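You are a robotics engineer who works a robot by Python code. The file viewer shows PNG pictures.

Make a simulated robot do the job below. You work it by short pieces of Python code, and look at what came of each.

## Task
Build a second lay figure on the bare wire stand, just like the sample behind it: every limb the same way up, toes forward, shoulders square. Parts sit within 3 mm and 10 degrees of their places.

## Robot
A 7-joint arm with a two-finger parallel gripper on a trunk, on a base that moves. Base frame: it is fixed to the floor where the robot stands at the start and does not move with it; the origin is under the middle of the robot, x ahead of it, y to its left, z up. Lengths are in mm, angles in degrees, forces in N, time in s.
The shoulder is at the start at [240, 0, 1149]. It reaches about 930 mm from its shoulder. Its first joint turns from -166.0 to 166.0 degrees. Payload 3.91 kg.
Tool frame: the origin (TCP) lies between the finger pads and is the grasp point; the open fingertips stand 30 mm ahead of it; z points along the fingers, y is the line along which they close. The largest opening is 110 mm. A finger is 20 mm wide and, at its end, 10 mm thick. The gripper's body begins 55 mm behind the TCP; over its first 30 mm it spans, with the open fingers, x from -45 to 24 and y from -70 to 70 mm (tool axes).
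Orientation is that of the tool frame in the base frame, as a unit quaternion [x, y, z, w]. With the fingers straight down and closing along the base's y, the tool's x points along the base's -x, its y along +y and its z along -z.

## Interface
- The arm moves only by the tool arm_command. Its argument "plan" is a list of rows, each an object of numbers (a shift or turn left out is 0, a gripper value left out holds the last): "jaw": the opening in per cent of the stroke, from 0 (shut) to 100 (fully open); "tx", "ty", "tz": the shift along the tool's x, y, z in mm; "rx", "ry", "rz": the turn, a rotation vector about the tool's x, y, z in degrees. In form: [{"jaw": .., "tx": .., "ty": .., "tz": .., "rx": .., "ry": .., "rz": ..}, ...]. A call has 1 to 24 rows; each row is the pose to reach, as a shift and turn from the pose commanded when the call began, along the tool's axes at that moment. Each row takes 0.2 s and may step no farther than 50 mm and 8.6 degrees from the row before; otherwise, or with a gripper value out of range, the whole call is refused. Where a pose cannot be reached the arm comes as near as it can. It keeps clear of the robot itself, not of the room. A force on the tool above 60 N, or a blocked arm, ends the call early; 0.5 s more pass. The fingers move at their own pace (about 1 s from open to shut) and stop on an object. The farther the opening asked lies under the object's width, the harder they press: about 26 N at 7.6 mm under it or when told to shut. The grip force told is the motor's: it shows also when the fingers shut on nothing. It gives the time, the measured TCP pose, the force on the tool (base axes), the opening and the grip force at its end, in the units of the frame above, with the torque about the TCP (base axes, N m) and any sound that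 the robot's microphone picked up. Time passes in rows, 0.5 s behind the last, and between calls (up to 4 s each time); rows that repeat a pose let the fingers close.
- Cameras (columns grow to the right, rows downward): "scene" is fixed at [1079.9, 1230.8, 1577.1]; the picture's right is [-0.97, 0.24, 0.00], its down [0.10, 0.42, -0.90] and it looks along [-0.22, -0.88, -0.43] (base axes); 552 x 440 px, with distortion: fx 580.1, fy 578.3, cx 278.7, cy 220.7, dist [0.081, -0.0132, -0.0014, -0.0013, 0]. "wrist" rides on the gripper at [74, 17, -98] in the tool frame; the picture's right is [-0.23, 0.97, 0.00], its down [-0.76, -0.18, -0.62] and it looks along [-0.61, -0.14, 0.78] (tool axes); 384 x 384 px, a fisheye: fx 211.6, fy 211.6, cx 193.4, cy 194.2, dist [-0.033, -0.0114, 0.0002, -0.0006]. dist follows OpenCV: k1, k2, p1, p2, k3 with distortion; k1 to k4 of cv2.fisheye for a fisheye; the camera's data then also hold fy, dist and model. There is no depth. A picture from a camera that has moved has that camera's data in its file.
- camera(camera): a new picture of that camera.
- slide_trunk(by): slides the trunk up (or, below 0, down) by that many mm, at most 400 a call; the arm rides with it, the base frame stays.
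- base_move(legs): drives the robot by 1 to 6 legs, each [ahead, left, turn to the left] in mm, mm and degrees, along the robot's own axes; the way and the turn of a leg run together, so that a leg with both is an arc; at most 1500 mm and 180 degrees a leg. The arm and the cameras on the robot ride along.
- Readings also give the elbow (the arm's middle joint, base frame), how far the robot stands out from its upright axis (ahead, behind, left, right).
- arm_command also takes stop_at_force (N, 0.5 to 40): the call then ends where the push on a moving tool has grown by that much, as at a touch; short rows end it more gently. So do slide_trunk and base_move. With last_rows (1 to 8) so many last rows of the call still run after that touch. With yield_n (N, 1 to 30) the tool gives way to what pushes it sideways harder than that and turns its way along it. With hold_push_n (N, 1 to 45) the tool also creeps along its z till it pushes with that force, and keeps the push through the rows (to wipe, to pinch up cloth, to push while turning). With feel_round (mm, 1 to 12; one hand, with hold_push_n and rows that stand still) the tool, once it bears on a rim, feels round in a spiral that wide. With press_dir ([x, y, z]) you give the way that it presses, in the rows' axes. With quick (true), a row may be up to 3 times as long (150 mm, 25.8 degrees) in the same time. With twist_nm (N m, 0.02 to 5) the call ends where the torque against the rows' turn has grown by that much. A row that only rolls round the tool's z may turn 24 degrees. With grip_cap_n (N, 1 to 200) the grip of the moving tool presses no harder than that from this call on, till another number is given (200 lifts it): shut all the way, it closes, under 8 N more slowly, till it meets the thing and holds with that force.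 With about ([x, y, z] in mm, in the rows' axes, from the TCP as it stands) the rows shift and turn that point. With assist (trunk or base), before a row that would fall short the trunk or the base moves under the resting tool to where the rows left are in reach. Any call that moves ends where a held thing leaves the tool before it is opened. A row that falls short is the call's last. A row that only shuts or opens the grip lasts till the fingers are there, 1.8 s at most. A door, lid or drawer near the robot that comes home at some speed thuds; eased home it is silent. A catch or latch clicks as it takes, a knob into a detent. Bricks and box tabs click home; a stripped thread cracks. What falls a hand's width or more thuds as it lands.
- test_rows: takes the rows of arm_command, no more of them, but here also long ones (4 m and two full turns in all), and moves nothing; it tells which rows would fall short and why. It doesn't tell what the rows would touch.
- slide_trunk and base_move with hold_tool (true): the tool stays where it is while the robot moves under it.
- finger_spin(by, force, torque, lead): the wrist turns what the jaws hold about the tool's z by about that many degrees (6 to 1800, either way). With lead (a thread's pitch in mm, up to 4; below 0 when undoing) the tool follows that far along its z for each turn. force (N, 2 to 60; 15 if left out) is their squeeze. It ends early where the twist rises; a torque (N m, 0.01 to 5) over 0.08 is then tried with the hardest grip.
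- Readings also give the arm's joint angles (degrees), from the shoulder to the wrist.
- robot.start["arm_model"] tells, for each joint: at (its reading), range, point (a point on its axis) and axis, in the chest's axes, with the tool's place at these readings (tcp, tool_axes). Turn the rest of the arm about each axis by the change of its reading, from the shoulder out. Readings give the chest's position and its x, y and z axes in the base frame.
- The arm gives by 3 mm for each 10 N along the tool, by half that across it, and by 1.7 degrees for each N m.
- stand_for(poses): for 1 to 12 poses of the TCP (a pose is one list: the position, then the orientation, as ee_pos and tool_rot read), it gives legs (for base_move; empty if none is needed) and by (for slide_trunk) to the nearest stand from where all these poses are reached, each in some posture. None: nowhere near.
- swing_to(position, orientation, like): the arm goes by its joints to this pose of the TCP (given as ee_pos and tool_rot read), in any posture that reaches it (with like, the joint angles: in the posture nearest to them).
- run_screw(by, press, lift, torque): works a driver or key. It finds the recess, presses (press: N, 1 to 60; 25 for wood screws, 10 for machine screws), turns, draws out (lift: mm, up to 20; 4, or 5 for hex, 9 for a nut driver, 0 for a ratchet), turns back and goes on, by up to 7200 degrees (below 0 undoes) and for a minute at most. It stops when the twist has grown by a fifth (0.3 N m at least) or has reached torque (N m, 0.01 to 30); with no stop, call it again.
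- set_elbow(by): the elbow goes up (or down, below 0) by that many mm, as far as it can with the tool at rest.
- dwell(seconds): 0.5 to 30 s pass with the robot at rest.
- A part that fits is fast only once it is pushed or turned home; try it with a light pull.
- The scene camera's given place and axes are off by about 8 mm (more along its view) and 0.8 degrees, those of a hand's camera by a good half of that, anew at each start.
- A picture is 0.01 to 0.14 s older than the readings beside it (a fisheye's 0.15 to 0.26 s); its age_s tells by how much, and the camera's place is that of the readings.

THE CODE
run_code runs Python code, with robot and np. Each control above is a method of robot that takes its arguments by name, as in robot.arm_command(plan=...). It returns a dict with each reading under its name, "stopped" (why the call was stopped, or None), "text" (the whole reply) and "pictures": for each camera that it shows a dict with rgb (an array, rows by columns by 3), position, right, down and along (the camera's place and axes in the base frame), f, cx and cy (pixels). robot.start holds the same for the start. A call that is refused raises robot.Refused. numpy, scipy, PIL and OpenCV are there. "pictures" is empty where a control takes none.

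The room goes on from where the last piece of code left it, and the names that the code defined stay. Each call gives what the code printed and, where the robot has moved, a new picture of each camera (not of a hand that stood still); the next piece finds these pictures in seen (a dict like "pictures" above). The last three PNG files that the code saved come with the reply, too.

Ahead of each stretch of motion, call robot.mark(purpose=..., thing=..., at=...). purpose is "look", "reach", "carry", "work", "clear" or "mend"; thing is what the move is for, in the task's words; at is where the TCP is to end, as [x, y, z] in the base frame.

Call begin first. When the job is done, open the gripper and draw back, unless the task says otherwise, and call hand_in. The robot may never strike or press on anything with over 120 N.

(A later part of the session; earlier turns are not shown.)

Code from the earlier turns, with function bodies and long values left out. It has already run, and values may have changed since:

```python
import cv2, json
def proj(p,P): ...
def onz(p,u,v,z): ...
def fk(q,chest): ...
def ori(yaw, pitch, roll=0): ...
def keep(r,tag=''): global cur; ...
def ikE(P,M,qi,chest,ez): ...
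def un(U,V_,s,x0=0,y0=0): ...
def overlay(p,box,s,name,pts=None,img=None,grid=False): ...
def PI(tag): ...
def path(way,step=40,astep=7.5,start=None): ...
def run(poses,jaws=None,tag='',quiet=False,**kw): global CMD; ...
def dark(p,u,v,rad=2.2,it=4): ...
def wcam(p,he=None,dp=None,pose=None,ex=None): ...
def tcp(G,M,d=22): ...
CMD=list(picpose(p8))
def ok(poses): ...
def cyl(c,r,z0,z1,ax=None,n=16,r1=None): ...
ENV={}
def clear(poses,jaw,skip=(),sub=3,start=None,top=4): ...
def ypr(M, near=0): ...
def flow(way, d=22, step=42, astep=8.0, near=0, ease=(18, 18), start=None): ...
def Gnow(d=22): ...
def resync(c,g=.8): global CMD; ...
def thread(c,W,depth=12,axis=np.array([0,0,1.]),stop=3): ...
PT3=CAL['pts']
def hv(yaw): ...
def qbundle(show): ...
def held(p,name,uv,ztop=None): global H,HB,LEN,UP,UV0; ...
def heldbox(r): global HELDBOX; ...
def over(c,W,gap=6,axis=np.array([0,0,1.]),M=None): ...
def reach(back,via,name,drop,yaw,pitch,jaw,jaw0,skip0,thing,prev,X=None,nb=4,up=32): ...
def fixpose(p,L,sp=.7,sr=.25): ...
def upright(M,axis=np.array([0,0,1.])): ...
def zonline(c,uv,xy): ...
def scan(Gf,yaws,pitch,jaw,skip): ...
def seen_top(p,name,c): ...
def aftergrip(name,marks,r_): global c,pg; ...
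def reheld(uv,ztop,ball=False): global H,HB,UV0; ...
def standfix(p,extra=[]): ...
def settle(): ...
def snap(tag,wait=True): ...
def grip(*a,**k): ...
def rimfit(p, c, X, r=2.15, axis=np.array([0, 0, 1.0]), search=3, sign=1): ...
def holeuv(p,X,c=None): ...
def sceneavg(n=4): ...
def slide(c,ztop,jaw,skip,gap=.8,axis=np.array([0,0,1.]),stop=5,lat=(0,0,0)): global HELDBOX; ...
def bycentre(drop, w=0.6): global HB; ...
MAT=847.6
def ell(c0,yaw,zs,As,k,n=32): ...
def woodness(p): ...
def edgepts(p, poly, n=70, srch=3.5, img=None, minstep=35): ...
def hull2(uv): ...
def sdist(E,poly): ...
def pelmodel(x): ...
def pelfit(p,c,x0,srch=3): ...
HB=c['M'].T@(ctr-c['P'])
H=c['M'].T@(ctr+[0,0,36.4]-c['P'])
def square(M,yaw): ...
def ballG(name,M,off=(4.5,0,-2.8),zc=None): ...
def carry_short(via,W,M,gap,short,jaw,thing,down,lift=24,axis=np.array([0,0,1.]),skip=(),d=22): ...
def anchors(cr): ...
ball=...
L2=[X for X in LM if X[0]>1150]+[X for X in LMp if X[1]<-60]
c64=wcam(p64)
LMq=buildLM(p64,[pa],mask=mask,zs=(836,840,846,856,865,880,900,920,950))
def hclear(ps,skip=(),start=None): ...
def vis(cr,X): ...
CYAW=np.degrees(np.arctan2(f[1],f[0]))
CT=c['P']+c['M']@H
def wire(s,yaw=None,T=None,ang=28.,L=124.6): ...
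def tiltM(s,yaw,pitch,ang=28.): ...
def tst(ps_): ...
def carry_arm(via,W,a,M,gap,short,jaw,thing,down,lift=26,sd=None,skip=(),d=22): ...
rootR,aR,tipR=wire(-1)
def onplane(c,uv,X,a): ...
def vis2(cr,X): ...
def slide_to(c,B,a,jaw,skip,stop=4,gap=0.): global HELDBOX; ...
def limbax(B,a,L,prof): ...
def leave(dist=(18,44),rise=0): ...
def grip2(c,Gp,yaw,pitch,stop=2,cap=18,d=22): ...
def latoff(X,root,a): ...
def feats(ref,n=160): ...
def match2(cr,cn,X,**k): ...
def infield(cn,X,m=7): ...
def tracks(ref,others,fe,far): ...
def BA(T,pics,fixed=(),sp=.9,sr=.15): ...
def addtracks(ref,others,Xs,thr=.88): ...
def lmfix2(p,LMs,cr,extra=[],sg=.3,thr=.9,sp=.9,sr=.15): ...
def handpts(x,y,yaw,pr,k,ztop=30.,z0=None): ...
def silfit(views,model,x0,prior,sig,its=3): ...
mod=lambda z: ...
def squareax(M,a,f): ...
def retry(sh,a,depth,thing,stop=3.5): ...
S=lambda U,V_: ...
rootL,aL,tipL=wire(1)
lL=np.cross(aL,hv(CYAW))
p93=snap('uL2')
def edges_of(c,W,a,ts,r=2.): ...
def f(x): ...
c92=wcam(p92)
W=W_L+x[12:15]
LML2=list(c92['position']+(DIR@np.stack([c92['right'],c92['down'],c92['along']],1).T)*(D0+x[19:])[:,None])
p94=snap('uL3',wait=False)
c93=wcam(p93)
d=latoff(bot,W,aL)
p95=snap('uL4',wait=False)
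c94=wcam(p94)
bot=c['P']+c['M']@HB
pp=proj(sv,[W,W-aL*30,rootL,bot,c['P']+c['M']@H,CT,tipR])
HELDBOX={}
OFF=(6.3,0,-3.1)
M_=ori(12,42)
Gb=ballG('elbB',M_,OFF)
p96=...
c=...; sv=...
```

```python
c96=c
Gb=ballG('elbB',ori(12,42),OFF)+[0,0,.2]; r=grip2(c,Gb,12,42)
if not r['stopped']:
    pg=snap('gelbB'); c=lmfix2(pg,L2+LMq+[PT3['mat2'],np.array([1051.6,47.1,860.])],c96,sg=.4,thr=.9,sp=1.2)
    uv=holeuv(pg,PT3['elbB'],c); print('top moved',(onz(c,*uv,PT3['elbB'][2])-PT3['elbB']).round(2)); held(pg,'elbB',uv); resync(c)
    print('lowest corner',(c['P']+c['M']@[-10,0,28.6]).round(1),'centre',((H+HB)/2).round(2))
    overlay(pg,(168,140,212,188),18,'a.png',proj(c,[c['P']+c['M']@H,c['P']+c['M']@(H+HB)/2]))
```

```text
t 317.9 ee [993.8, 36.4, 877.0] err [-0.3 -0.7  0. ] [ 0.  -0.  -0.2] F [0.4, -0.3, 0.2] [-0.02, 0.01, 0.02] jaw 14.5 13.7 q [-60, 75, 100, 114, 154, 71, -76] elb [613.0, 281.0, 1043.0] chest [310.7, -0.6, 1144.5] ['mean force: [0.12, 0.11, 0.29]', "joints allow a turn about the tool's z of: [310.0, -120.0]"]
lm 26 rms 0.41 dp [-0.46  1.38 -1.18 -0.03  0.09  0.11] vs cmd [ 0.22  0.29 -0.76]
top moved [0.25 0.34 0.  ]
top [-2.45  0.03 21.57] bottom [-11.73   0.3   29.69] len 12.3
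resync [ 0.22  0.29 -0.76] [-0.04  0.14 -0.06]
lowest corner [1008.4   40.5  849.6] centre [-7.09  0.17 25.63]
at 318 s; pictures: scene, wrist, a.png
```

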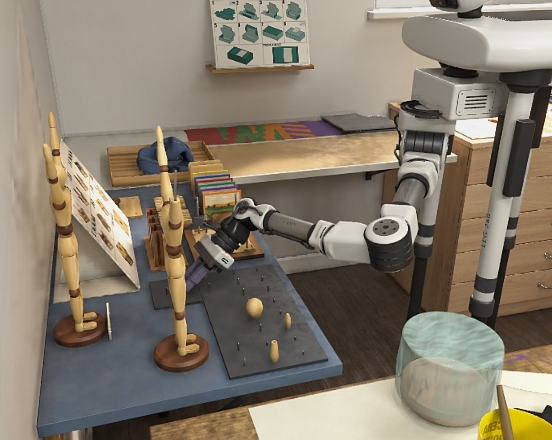

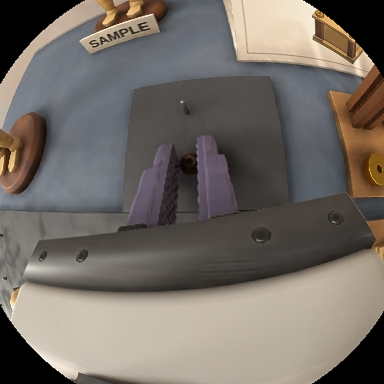

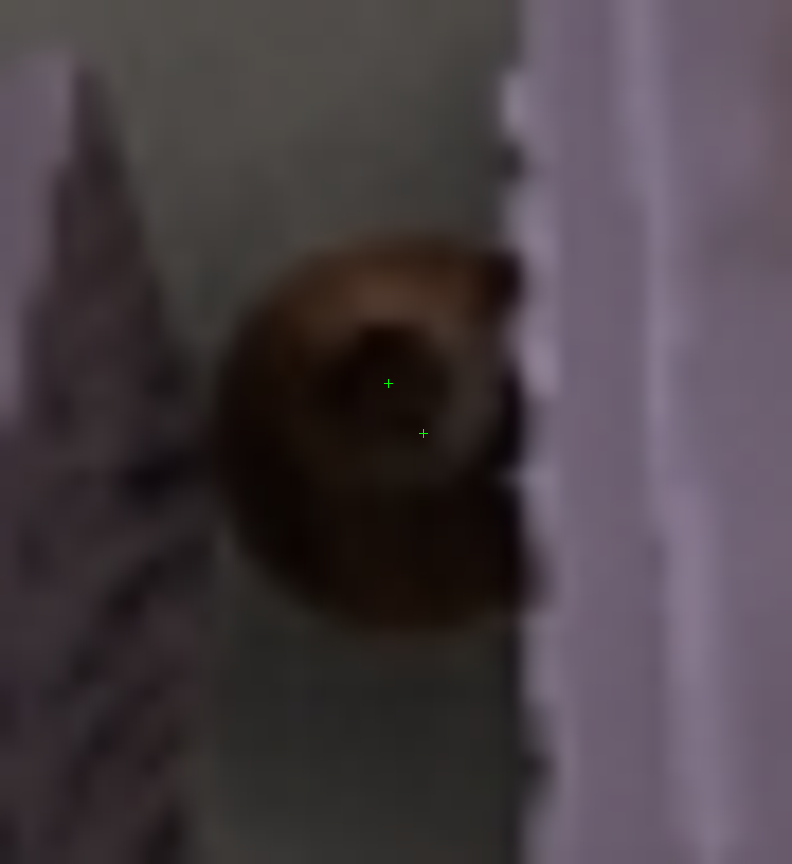

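```python
LEN=13.; reheld(un(383,385,18,168,140),860.2,ball=True); HB[1]=-.35; heldbox(7.9); ENV.pop('elbB'); PT3.pop('elbB')
W_L1=W.copy(); W_L=W+np.array([-1.9,.5,-.2]); M=upright(tiltM(1,22,42),aL); OFFS=np.array([2.,0,-2.3])
if carry_arm([((975,120,1010),.3),((965,310,1215),.85)],W_L+OFFS,aL,M,8,32,14,'elbow ball',79,lift=26):
    p97=snap('eL1'); c=lmfix2(p97,LML2,c92,sp=2.5,sr=.3); c97=c
    u,v=proj(c,W_L)[0]; bx=(int(u)-16,int(v)-10,int(u)+16,int(v)+22); print(bx); overlay(p97,bx,30,'a.png',proj(c,[W_L,W_L-aL*4,W_L-aL*10,W_L-aL*30]))
    overlay(p97,(168,140,212,188),14,'b.png',proj(c,[c['P']+c['M']@H,c['P']+c['M']@(H+HB)/2,c['P']+c['M']@HB]))
    sv=sceneavg(8); pp=proj(sv,[W_L,W_L-aL*30,c['P']+c['M']@(H+HB)/2,c['P']+c['M']@H]); overlay(sv,(165,140,215,200),14,'c.png',pp)
```

```text
[-2.33 -0.14 21.3 ] [-11.96  -0.07  30.04]
16 rows [ -5.9  44.4 -39.9]
clear [('aL', (22.3, 'held0', 0.98)), ('pins', (27.9, 'fL', 0.0)), ('chest', (40.0, 'fL', 0.62)), ('uR', (48.9, 'fL', 0.6))]
t 321.6 ee [984.3, 383.2, 1302.7] err [-1.6 -0.1  1.2] [-0.  -0.2  0.2] F [0.3, -0.5, 0.2] [0.02, 0.02, 0.0] jaw 14.5 13.9 q [-71, 101, 55, 61, 87, 81, -28] elb [556.0, 321.0, 1237.0] chest [309.9, 0.0, 1145.8] ["joints allow a turn about the tool's z of: [200.0, -140.0]"]
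lm 51 rms 0.14 dp [-1.46 -0.44  0.84  0.13 -0.01  0.22] vs cmd [-2.78 -0.8   1.86]
(184, 119, 216, 151)
at 322 s; pictures: scene, wrist, a.png, b.png, c.png
```

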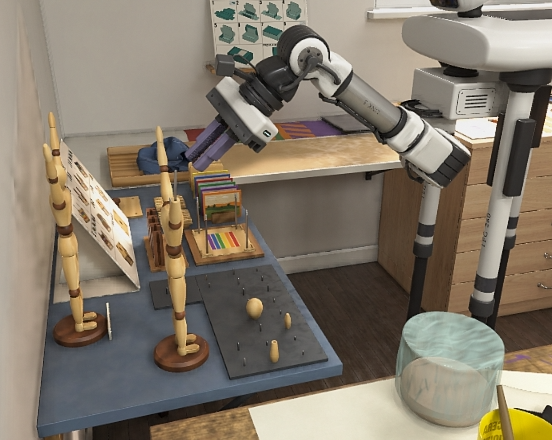

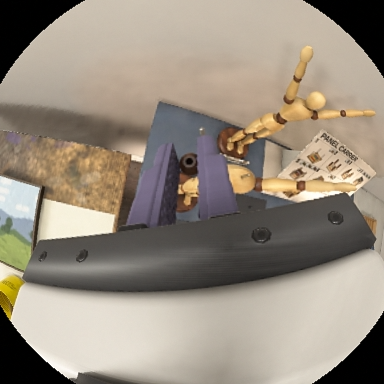

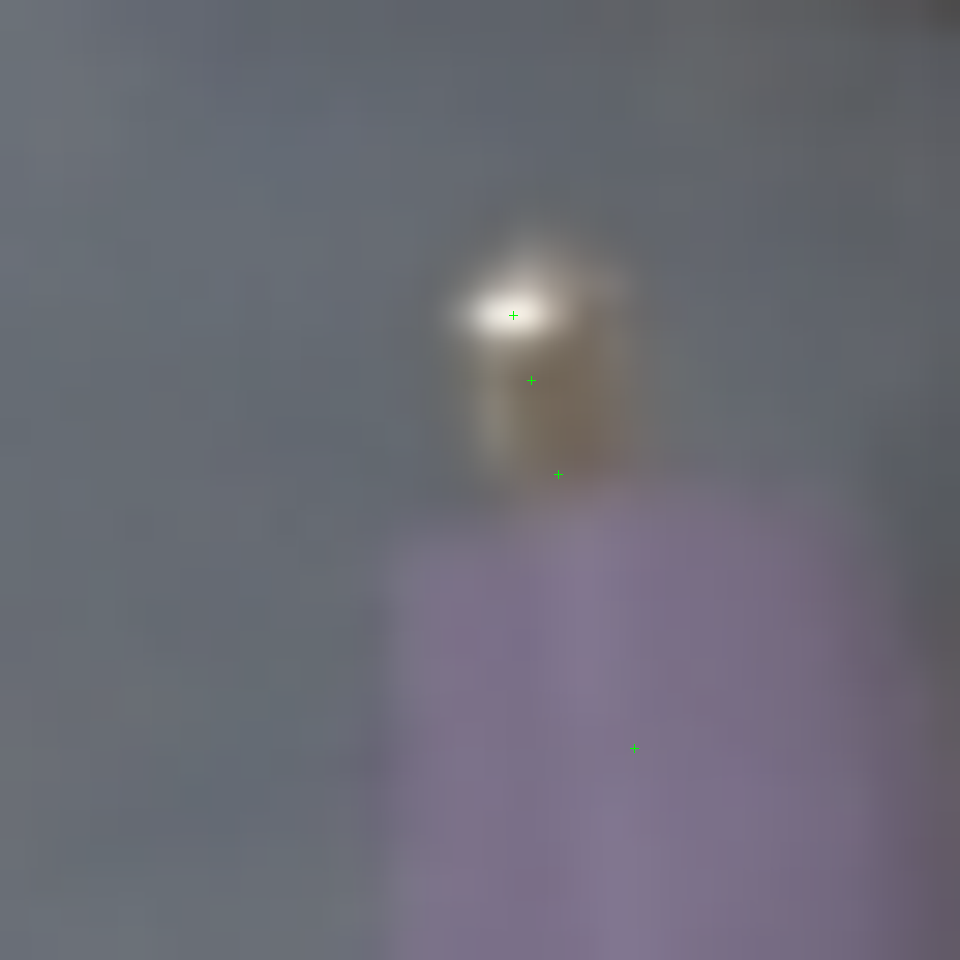

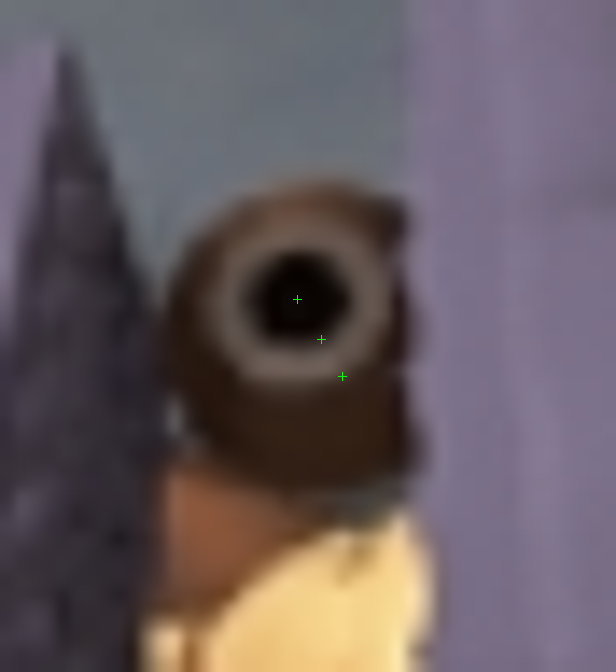

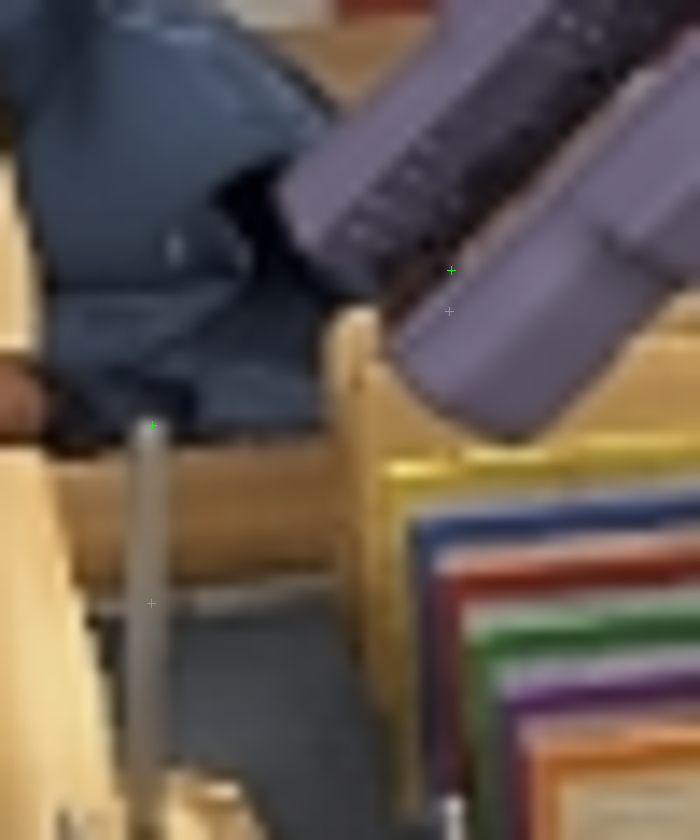

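```python
W=onplane(c,un(534,293,30,184,119),W_L,aL); print((W-W_L).round(2))
r=over(c,W+.3*lL,gap=6,axis=aL,M=M)
p98=snap('eL2'); c=lmfix2(p98,LML2,c97,sp=2.5,sr=.3); c98=c; bot=c['P']+c['M']@HB; d=latoff(bot,W,aL); print('bottom-tip x,l',(d@hv(CYAW)).round(2),(d@lL).round(2),((bot-W)@aL).round(2))
overlay(p98,(176,150,216,194),22,'a.png',np.vstack([edges_of(c,W,aL,[3,10,20,30,40,50,60,70]),proj(c,[c['P']+c['M']@H])]))
sv=sceneavg(8); pp=proj(sv,[W,W-aL*30,c['P']+c['M']@(H+HB)/2,c['P']+c['M']@H]); overlay(sv,(155,145,200,195),14,'c.png',pp)
```

```text
[ 0.73 -0.34  0.2 ]
lm 48 rms 0.2 dp [-3.07 -1.22  0.81  0.15 -0.24  0.47] vs cmd [-4.21 -1.64  0.83]
bottom-tip x,l -1.27 0.17 4.84
at 324 s; pictures: scene, wrist, a.png, c.png
```

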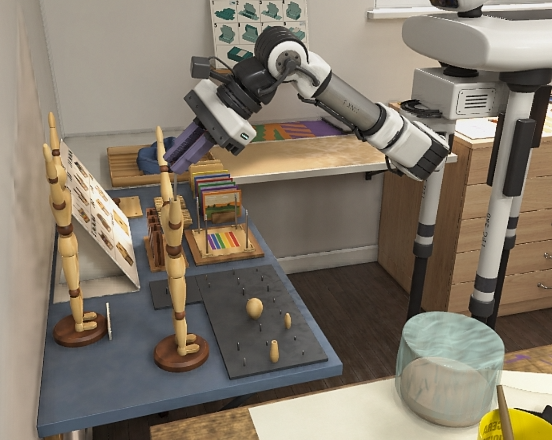

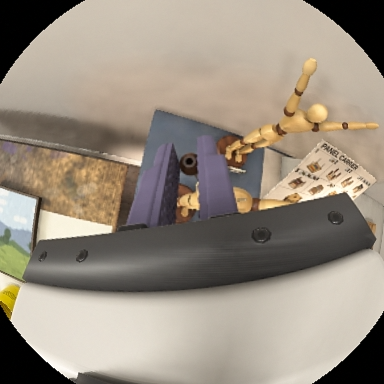

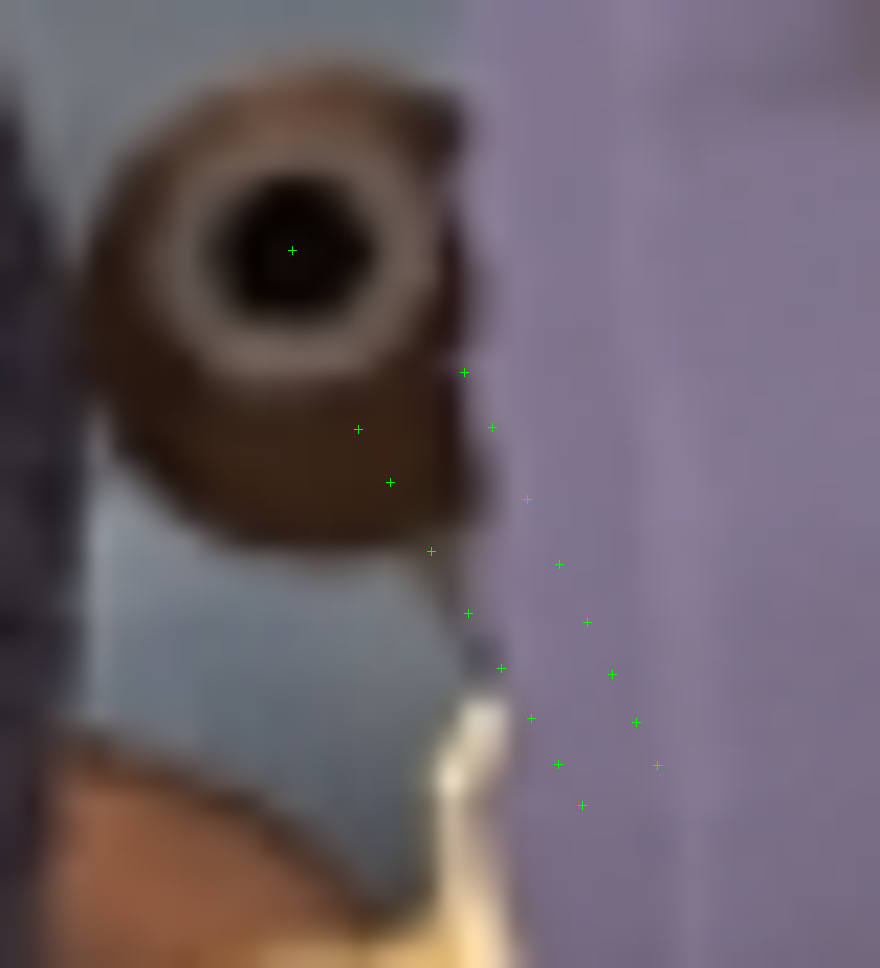

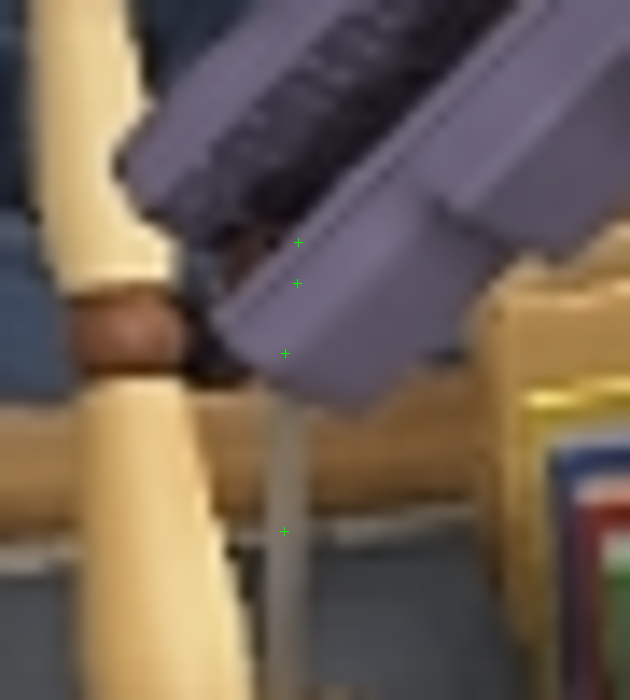

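```python
W2=W-1.0*hv(CYAW)+.4*lL
r=thread(c,W2,depth=13,axis=aL,stop=3.5)
p99=snap('eL3',wait=False); c=lmfix2(p99,LML2,c98,sp=2.5,sr=.3); bot=c['P']+c['M']@HB; d=latoff(bot,W2,aL); print('bottom-tip x,l',(d@hv(CYAW)).round(2),(d@lL).round(2),((bot-W)@aL).round(2))
overlay(p99,(170,142,210,186),18,'a.png',proj(c,[c['P']+c['M']@H]))
```

```text
lateral [ 0.25  0.22 -0.11] gap 4.8
t 325.5 ee [1019.5, 376.4, 1283.9] err [-0.6 -0.5 -0.4] [ 0.1 -0.2  0.2] F [-0.3, -0.2, -0.2] [-0.03, 0.03, 0.0] jaw 14.5 13.3 q [-66, 101, 57, 56, 88, 79, -27] elb [581.0, 306.0, 1236.0] chest [310.0, 0.1, 1145.8] ["joints allow a turn about the tool's z of: [190.0, -140.0]"]
lm 50 rms 0.14 dp [-1.77 -0.69  3.31  0.16 -0.17  0.45] vs cmd [-2.31 -0.95  3.81]
bottom-tip x,l 1.89 -0.85 -10.11
at 326 s; pictures: scene, wrist, a.png
```

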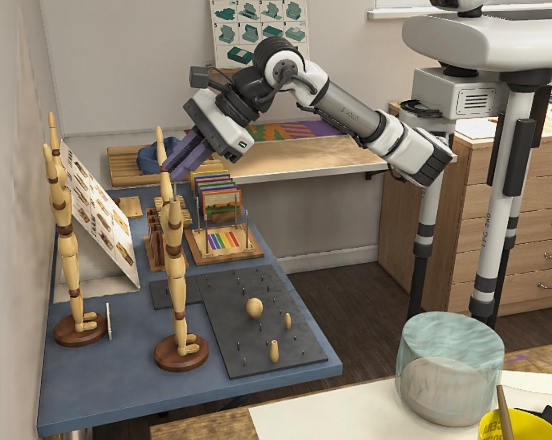

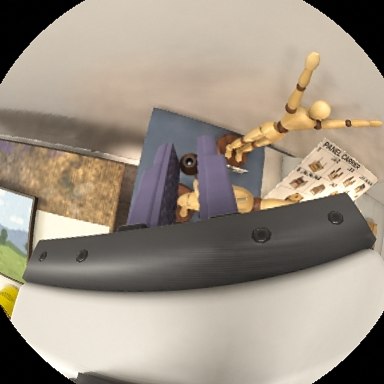

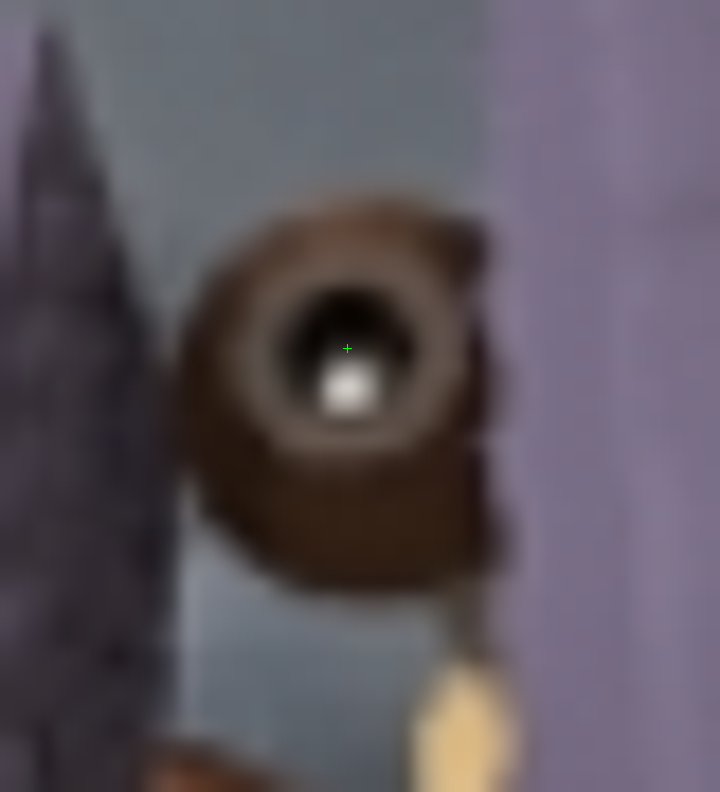

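```python
def slide_by(d,a,jaw,skip,stop=3.5):
    global HELDBOX
    HELDBOX={}; Pe=CMD[0]+d; ps=path([(Pe+a*5,CMD[1],12),(Pe,CMD[1],2.5)])
    if clear(ps,jaw,skip=skip)>0 and ok(ps): return run(ps,stop_at_force=stop)
r=slide_by(-aL*57+.5*lL,aL,14,('aL',))
p100=snap('eL4',wait=False)
sv=sceneavg(6); overlay(sv,(145,120,215,240),8,'c.png')
for yw in(-20,0,20): 
    M_=ori(yw,42); G_=PT3['farmB']-[0,0,24]; print(yw,tst(flow([(np.array([960,340,1200.]),*ypr(CMD[1])),(G_+[0,0,60],yw,42),(G_,yw,42)])),end=' '); clear([(tcp(G_,M_),M_)],30,skip=('farmB',),start=(tcp(G_+[0,0,30],M_),M_),top=3)
    for ez in(1020,970,930):
        qq,e=ikE(tcp(G_,M_),M_,np.array([-85,70,85,110,110,75,0.]),np.array(cur['chest position']),ez); js=fk(qq,np.array(cur['chest position']))[2]; Lk=js[3]+np.linspace(0,1,21)[:,None]*(js[5]-js[3])
        dd=np.hypot(np.maximum(np.linalg.norm(Lk[:,:2]-[556,460],axis=1)-88,0),np.maximum(Lk[:,2]-935,0)); print('    ',js[3].round(0),js[5].round(0),round(e,1),dd.min().round(0))
```

```text
clear [('uL', (3.3, 'fR', 0.94)), ('chest', (49.3, 'fR', 0.94)), ('spine', (66.0, 'fL', 0.94)), ('uR', (107.2, 'fL', 0.94))]
t 328.5 ee [1020.0, 350.8, 1235.0] err [-1.7  0.2  1.2] [ 0.1 -0.2  0.2] F [-0.6, 0.3, 0.2] [0.02, -0.02, -0.01] jaw 14.5 13.6 q [-70, 96, 60, 68, 91, 75, -34] elb [561.0, 321.0, 1200.0] chest [309.9, 0.0, 1145.8] ["joints allow a turn about the tool's z of: [200.0, -140.0]"]
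-20 ok clear [('pins', (23.0, 'fL', 0.67)), ('handB', (73.6, 'gL', 0.67)), ('head', (102.2, 'fL', 0.33))]
     [ 349.  334. 1020.] [ 705.  399. 1018.] 0.0 84.0
     [357. 312. 970.] [ 705.  399. 1018.] 0.0 62.0
     [372. 288. 930.] [ 705.  399. 1018.] 0.0 49.0
0 ok clear [('pins', (22.7, 'fL', 0.67)), ('handB', (54.9, 'rail', 0.67)), ('head', (98.1, 'gL', 0.67))]
     [ 333.  330. 1020.] [ 695.  341. 1018.] 0.0 91.0
     [338. 308. 970.] [ 695.  341. 1018.] 0.0 78.0
     [349. 284. 930.] [ 695.  341. 1018.] 0.0 72.0
20 ok clear [('pins', (18.9, 'gL', 0.67)), ('handB', (33.8, 'rail', 0.67)), ('head', (80.1, 'rail', 0.67))]
     [ 347.  333. 1020.] [ 705.  284. 1018.] 0.0 107.0
     [347. 310. 970.] [ 705.  284. 1018.] 0.0 98.0
     [354. 285. 930.] [ 705.  284. 1018.] 0.0 98.0
at 329 s; pictures: scene, wrist, c.png
```

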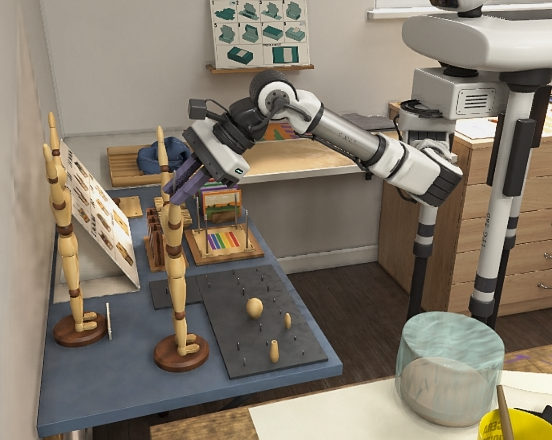

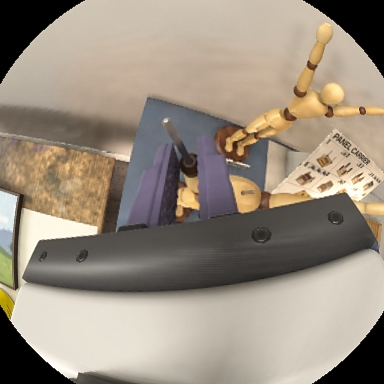

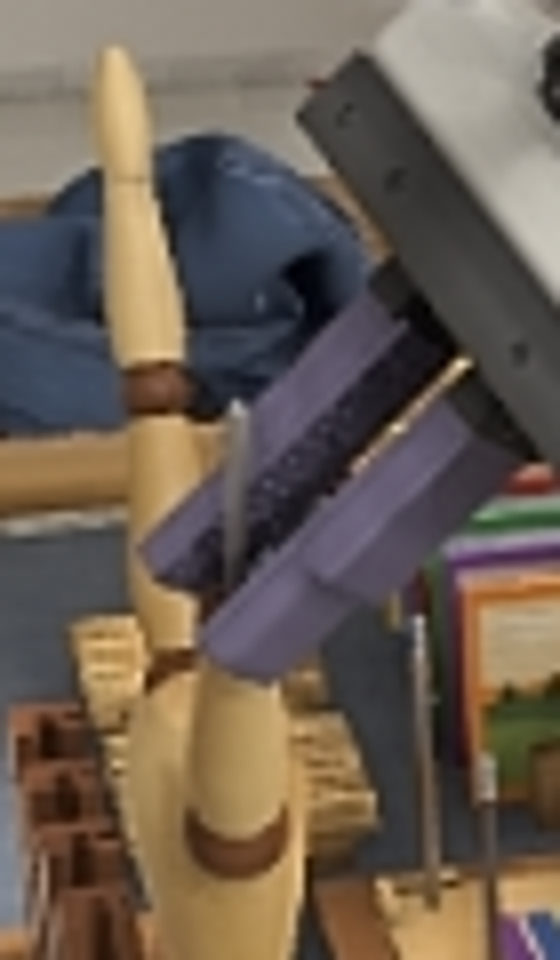

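```python
def leave2(a,dist=(18,46)):
    G=Gnow(); y0=ypr(CMD[1]); h=CMD[1][:,2]-a*(CMD[1][:,2]@a); h/=np.linalg.norm(h); return [(G-h*dist[0],*y0),(G-h*dist[1],*y0)]
ENV['eL']=ball(rootL+[0,-1,.5]+aL*61,7.9); HELDBOX={}
p101=reach(leave2(aL),[(np.array([900,335,1040.]),12,42,-10)],'farmB',24,20,42,30,26,('aL',),'forearm','elbow ball',up=34,nb=3)
if p101:
    c=wcam(p101); uv=holeuv(p101,PT3['farmB'],c); print((onz(c,*uv,PT3['farmB'][2])-PT3['farmB']).round(2))
    sv=sceneavg(6); overlay(sv,(145,120,205,240),8,'c.png',proj(sv,[W,rootL+[0,-1,.5]+aL*67.8,tipR]))
```

```text
clear [('eL', (4.7, 'fL', 0.0)), ('uL', (7.2, 'fR', 0.0)), ('chest', (50.2, 'fR', 0.0)), ('spine', (61.1, 'fL', 0.22))]
clear [('farmB', (6.0, 'fL', 0.97)), ('pins', (18.9, 'gL', 0.97)), ('handB', (33.8, 'rail', 0.97)), ('uL', (49.7, 'fL', 0.0))]
t 332.2 ee [839.5, 332.3, 914.7] err [-1.1 -0.8 -0.2] [-0.1 -0.1  0.1] F [-0.6, -0.1, 0.8] [0.04, -0.01, 0.0] jaw 30.4 0.1 q [-108, 67, 92, 122, 139, 60, -38] elb [343.0, 323.0, 1001.0] chest [310.0, 0.8, 1144.8] ["joints allow a turn about the tool's z of: [140.0, -180.0]"]
[0.42 0.36 0.  ]
at 333 s; pictures: scene, wrist, a.png, c.png
```

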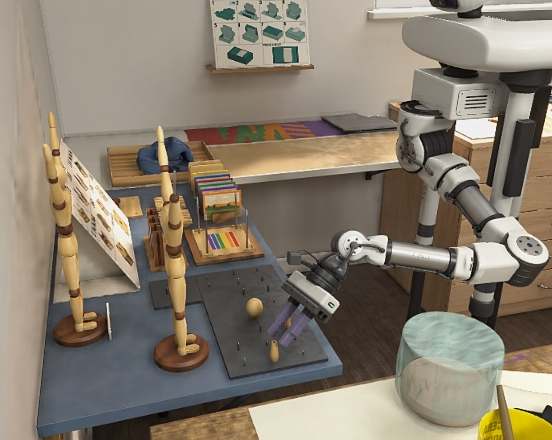

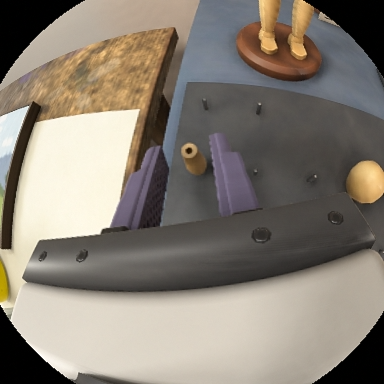

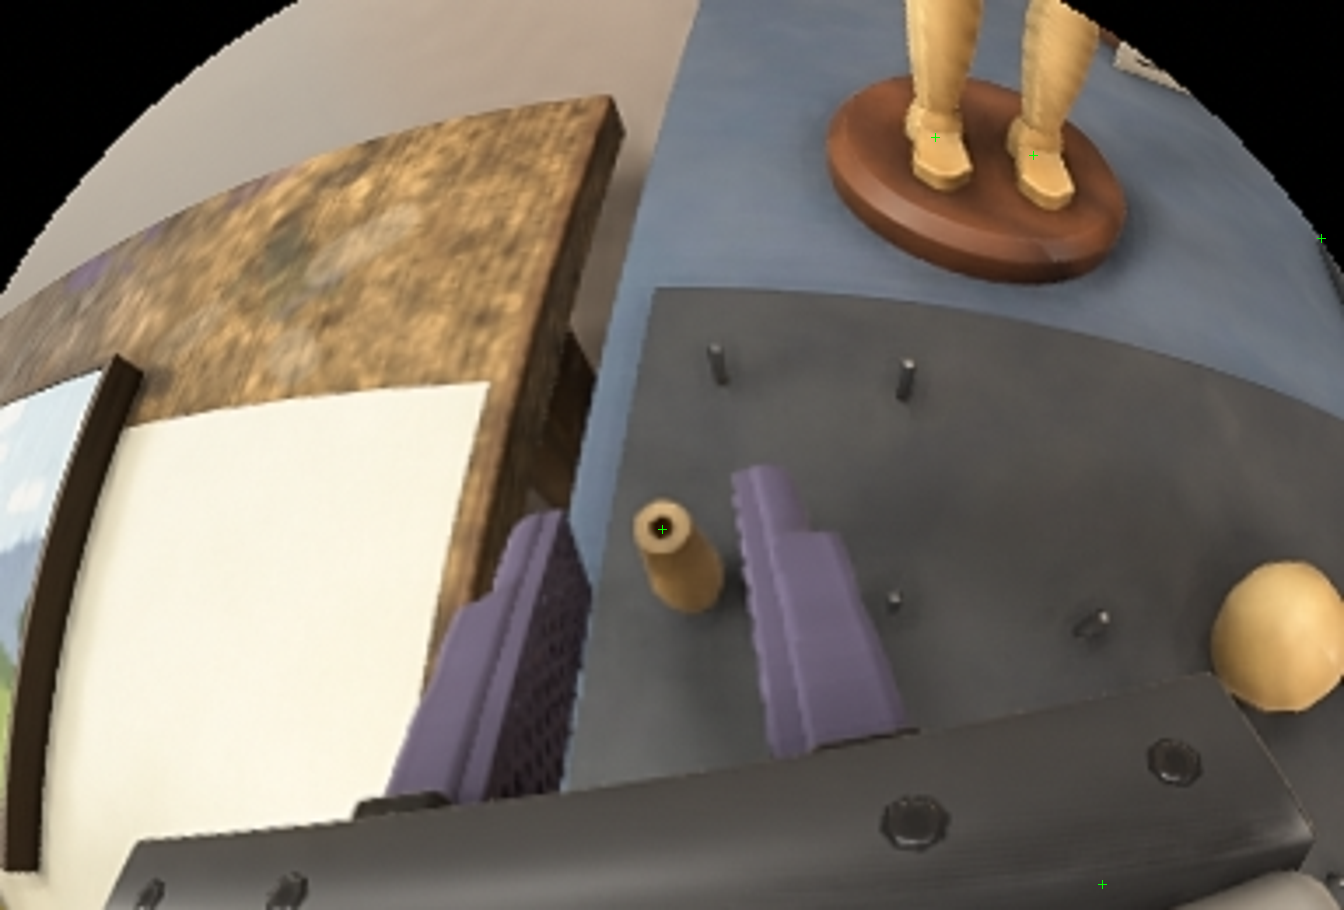

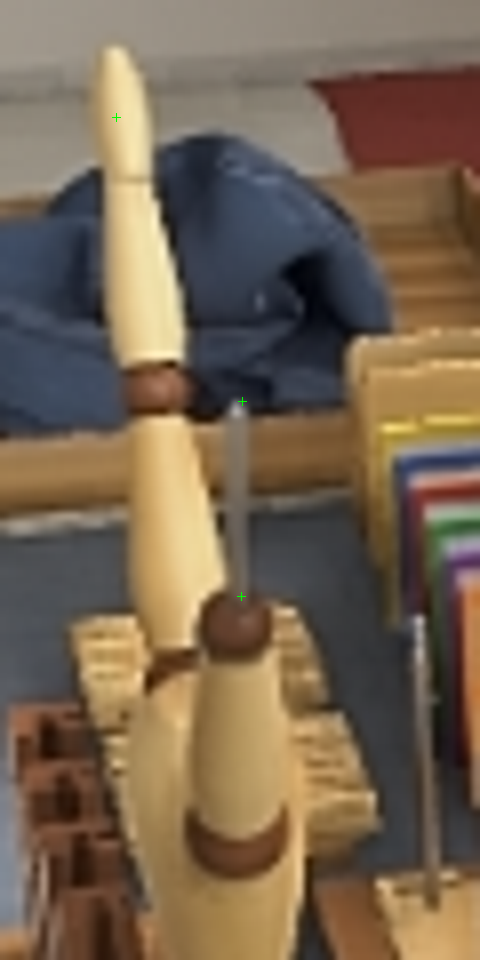

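```python
c=fixpose(p101,[(PT3['farmB'],uv,.4)],sp=1.); c101=c; seen_top(p101,'farmB',c)
PIN3=[onz(c,*un(U,V_,3.5),z) for U,V_,z in[(717,363,856),(906,380,856),(895,600,853),(1093,625,856),(655,290,847),(942,178,864),(1046,196,864),(490,383,822),(120,357,835),(608,97,820)]]
r=grip(c,PT3['farmB']+[0,0,-24],20,42)
pg=snap('gfarmB'); c=lmfix2(pg,PIN3[:7],c101,sg=.4,thr=.85)
uv=holeuv(pg,PT3['farmB'],c); print('top moved',(onz(c,*uv,PT3['farmB'][2])-PT3['farmB']).round(2)); held(pg,'farmB',uv); heldbox(9); bycentre(28); ENV.pop('farmB'); PT3.pop('farmB'); resync(c)
def ringr(p,c,X,a,rs=np.arange(4.,7.6,.05)):
    e1=np.cross(a,[0.3,0.9,0.1]); e1/=np.linalg.norm(e1); e2=np.cross(a,e1); t=np.linspace(0,2*np.pi,48,endpoint=False)[:,None]; g=p['rgb'].astype(np.float32).sum(2)
    v=[]
    for r_ in rs:
        P=proj(c,X+r_*(np.cos(t)*e1+np.sin(t)*e2)).astype(np.float32); v.append(cv2.remap(g,P[:,:1],P[:,1:],cv2.INTER_CUBIC).mean())
    d=-np.gradient(v); w=np.clip(d-d.max()*.5,0,None); return (w*rs).sum()/w.sum()
print('top radius here',ringr(pg,c,c['P']+c['M']@H,np.array([0,0,1.])))
qa=PI('gfarmA'); cq=wcam(qa); print('first forearm',ringr(qa,cq,cq['P']+cq['M']@np.array([13.56,-.24,2.27]),np.array([0,0,1.])))
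overlay(pg,(130,90,250,210),7,'a.png',[uv])
```

```text
dp [-0.32 -0.28 -0.18 -0.01  0.01 -0.  ] res [[0.03, 0.04]]
farmB seen [-0.01  0.09  0.  ]
t 335.9 ee [848.4, 335.1, 882.4] err [-0.3 -0.9  1.4] [ 0.  -0.  -0.1] F [-0.4, 0.7, -0.1] [-0.02, -0.04, 0.01] jaw 15.9 15.2 q [-108, 64, 95, 119, 142, 57, -37] elb [345.0, 318.0, 988.0] chest [310.1, 0.8, 1144.8] ['mean force: [-0.23, -0.08, 0.03]', "joints allow a turn about the tool's z of: [280.0, -180.0]"]
lm 5 rms 0.34 dp [-0.63  1.02 -1.    0.   -0.04 -0.11] vs cmd [-0.83  0.23  0.49]
top moved [0.45 1.22 0.  ]
top [18.04 -0.76  7.14] bottom [-14.01   0.05  35.11] len 42.5
lower end y: pin 0.05 pads -0.29
resync [-0.83  0.23  0.49] [ 0.02 -0.07 -0.29]
top radius here 5.618029350224897
first forearm 5.6305464375212635
at 336 s; pictures: scene, wrist, a.png
```

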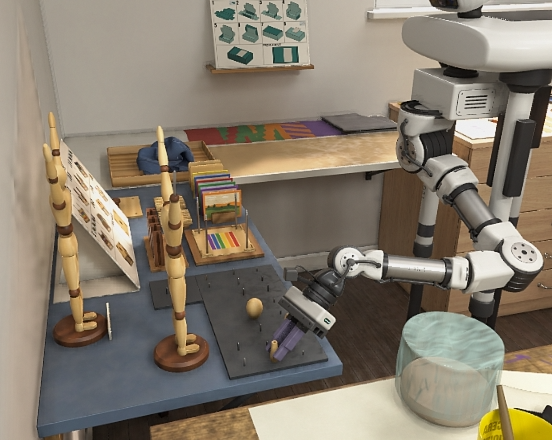

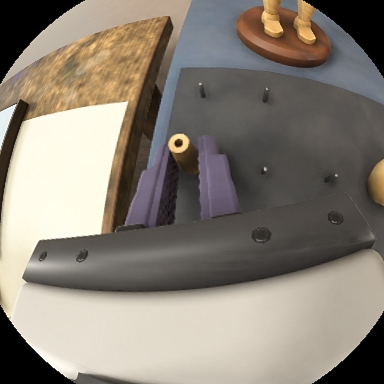

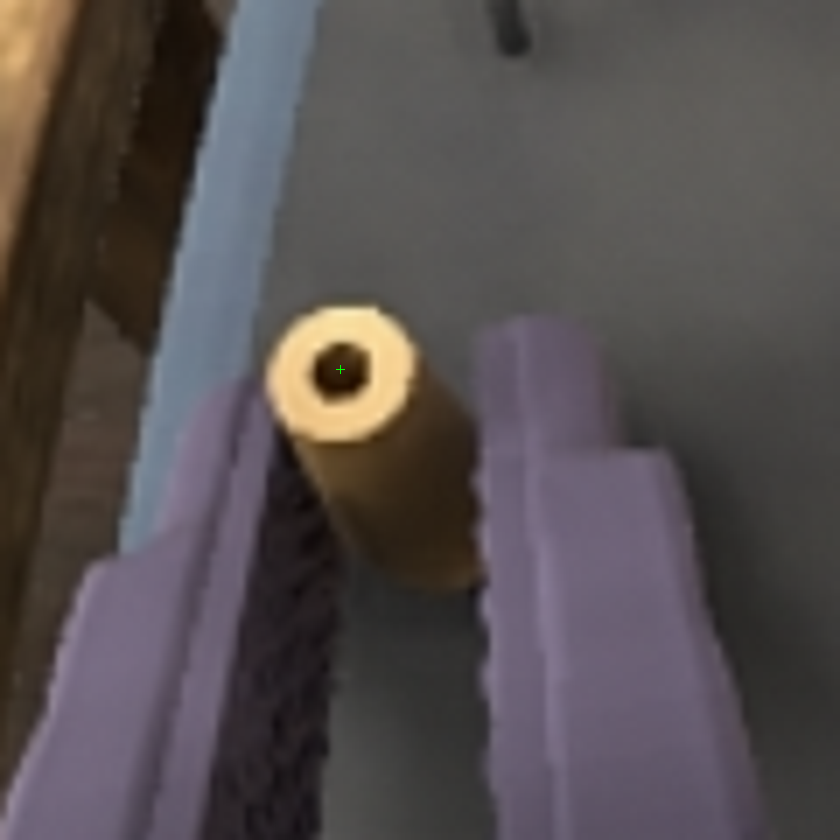

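```python
W_L=W+np.array([1.3,.3,-.15]); M=upright(tiltM(1,22,42),aL); OFFS=np.array([2.5,.8,-2.])
if carry_arm([((885,350,1030),.3),((960,375,1225),.85)],W_L+OFFS,aL,M,8,36,16,'forearm',65,lift=28):
    p102=snap('fL1'); c=lmfix2(p102,LML2,c92,sp=2.5,sr=.3); c102=c
    u,v=proj(c,W_L)[0]; bx=(int(u)-16,int(v)-10,int(u)+16,int(v)+22); print(bx); overlay(p102,bx,30,'a.png',proj(c,[W_L,W_L-aL*4,W_L-aL*10,W_L-aL*30]))
    print(rimfit(p102,c,c['P']+c['M']@H,axis=aL,search=3),UV0)
    sv=sv102=sceneavg(10); pp=proj(sv,[W_L,W_L-aL*30,c['P']+c['M']@HB,c['P']+c['M']@H]); print(pp.round(2)); overlay(sv,(165,130,215,195),14,'c.png',pp)
```

```text
13 rows [ -3.7  44.2 -37.1]
clear [('aL', (23.0, 'held0', 0.97)), ('pins', (27.3, 'gL', 0.0)), ('handB', (37.3, 'rail', 0.0)), ('eL', (52.9, 'held0', 0.79))]
t 338.9 ee [981.4, 384.2, 1307.0] err [-0.3 -0.2  0.4] [0.  0.1 0. ] F [0.0, -0.6, 0.1] [-0.03, 0.0, 0.01] jaw 15.9 14.8 q [-72, 103, 56, 62, 86, 81, -28] elb [546.0, 319.0, 1243.0] chest [310.7, 0.3, 1142.9] ["joints allow a turn about the tool's z of: [200.0, -140.0]"]
lm 51 rms 0.11 dp [-1.66 -0.34  2.1  -0.03 -0.02  0.14] vs cmd [-1.93 -0.28  2.03]
(187, 116, 219, 148)
(np.float64(178.1747026990014), np.float64(142.33350561527408)) [178.1747027  142.33350562]
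[[174.07 169.99]
 [174.04 182.71]
 [197.   164.55]
 [197.97 145.16]]
at 339 s; pictures: scene, wrist, a.png, c.png
```

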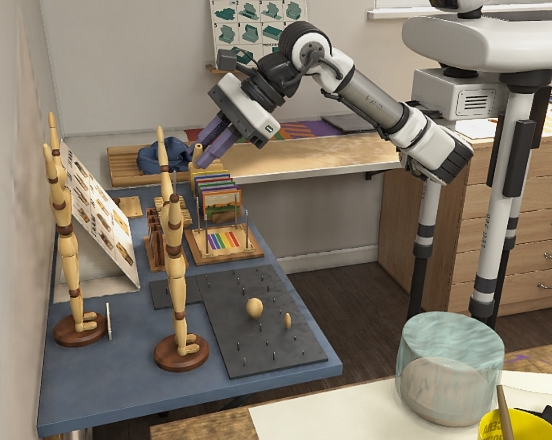

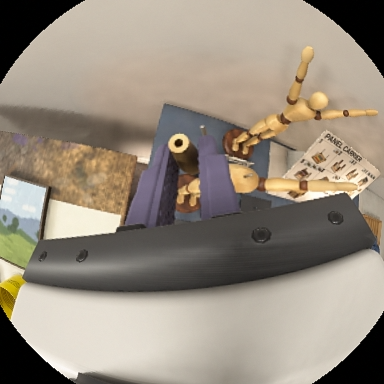

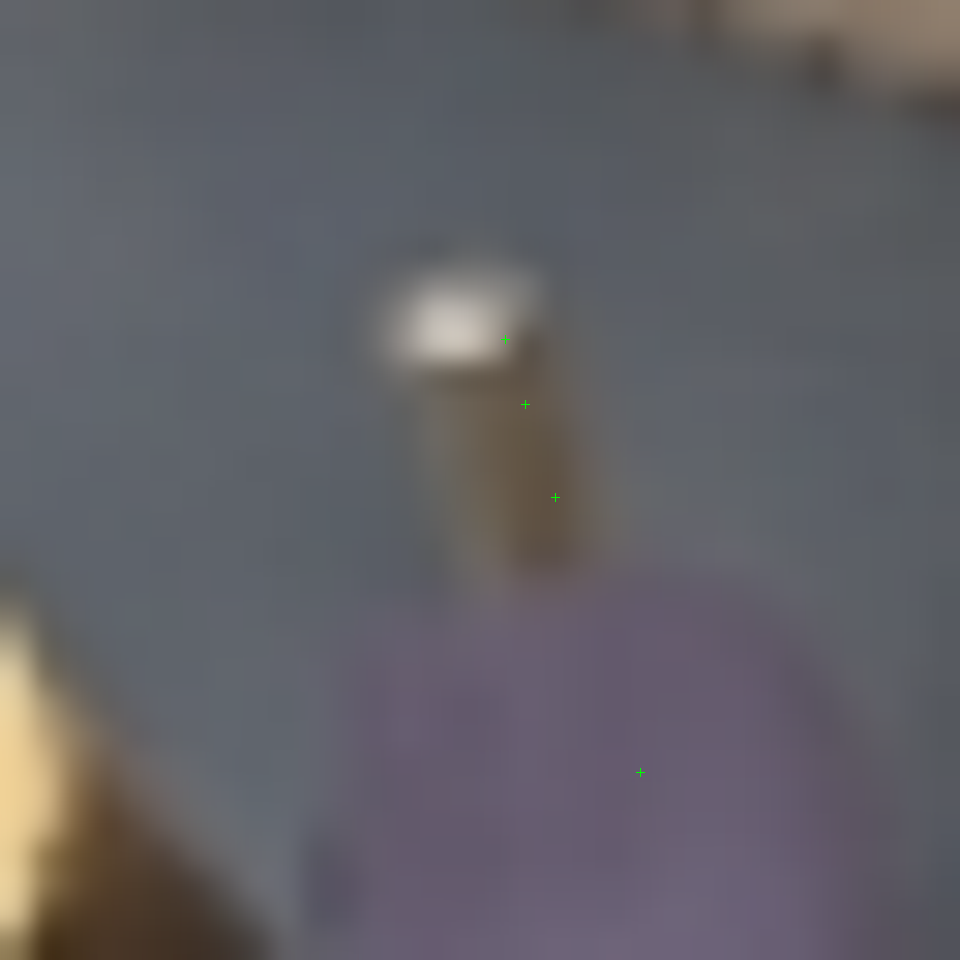

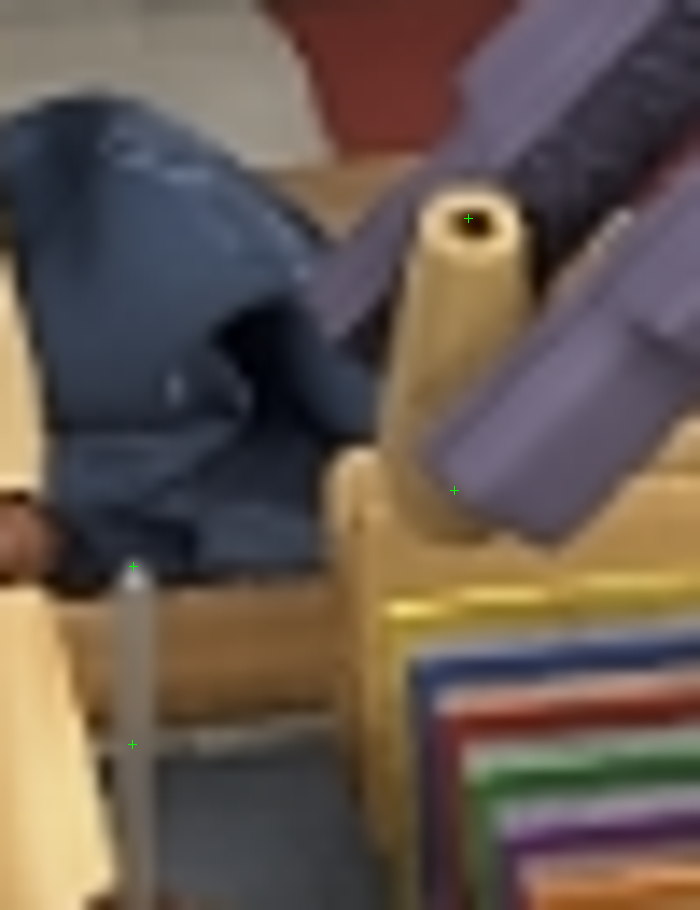

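```python
W=onplane(c,un(466,316,30,187,116),W_L,aL); print((W-W_L).round(2))
r=over(c,W+.3*lL,gap=6,axis=aL,M=M)
p103=snap('fL2'); c=lmfix2(p103,LML2,c102,sp=2.5,sr=.3); c103=c; bot=c['P']+c['M']@HB; d=latoff(bot,W,aL); print('bottom-tip x,l',(d@hv(CYAW)).round(2),(d@lL).round(2),((bot-W)@aL).round(2))
overlay(p103,(180,160,216,196),24,'a.png',edges_of(c,W,aL,[3,10,20,30,40,50,60]))
sv=sv103=sceneavg(10); pp=proj(sv,[W,W-aL*30,bot,c['P']+c['M']@H]); print(pp.round(2)); overlay(sv,(155,135,200,195),14,'c.png',pp)
h1=dark(sv102,*un(472,223,14,165,130),rad=2); h2=dark(sv103,*pp[3],rad=2); print('hole off model',(h1-proj(sv,c102['P']+c102['M']@H)[0]).round(2),(h2-pp[3]).round(2))
```

```text
[ 0.54  1.07 -0.55]
lm 48 rms 0.18 dp [-2.61  0.46  1.59  0.06 -0.28  0.43] vs cmd [-2.74 -0.65  2.02]
bottom-tip x,l -0.62 0.19 5.96
[[173.8  170.58]
 [173.77 183.3 ]
 [174.23 168.02]
 [174.47 148.54]]
hole off model [0.41 0.36] [-0.18  0.11]
at 341 s; pictures: scene, wrist, a.png, c.png
```

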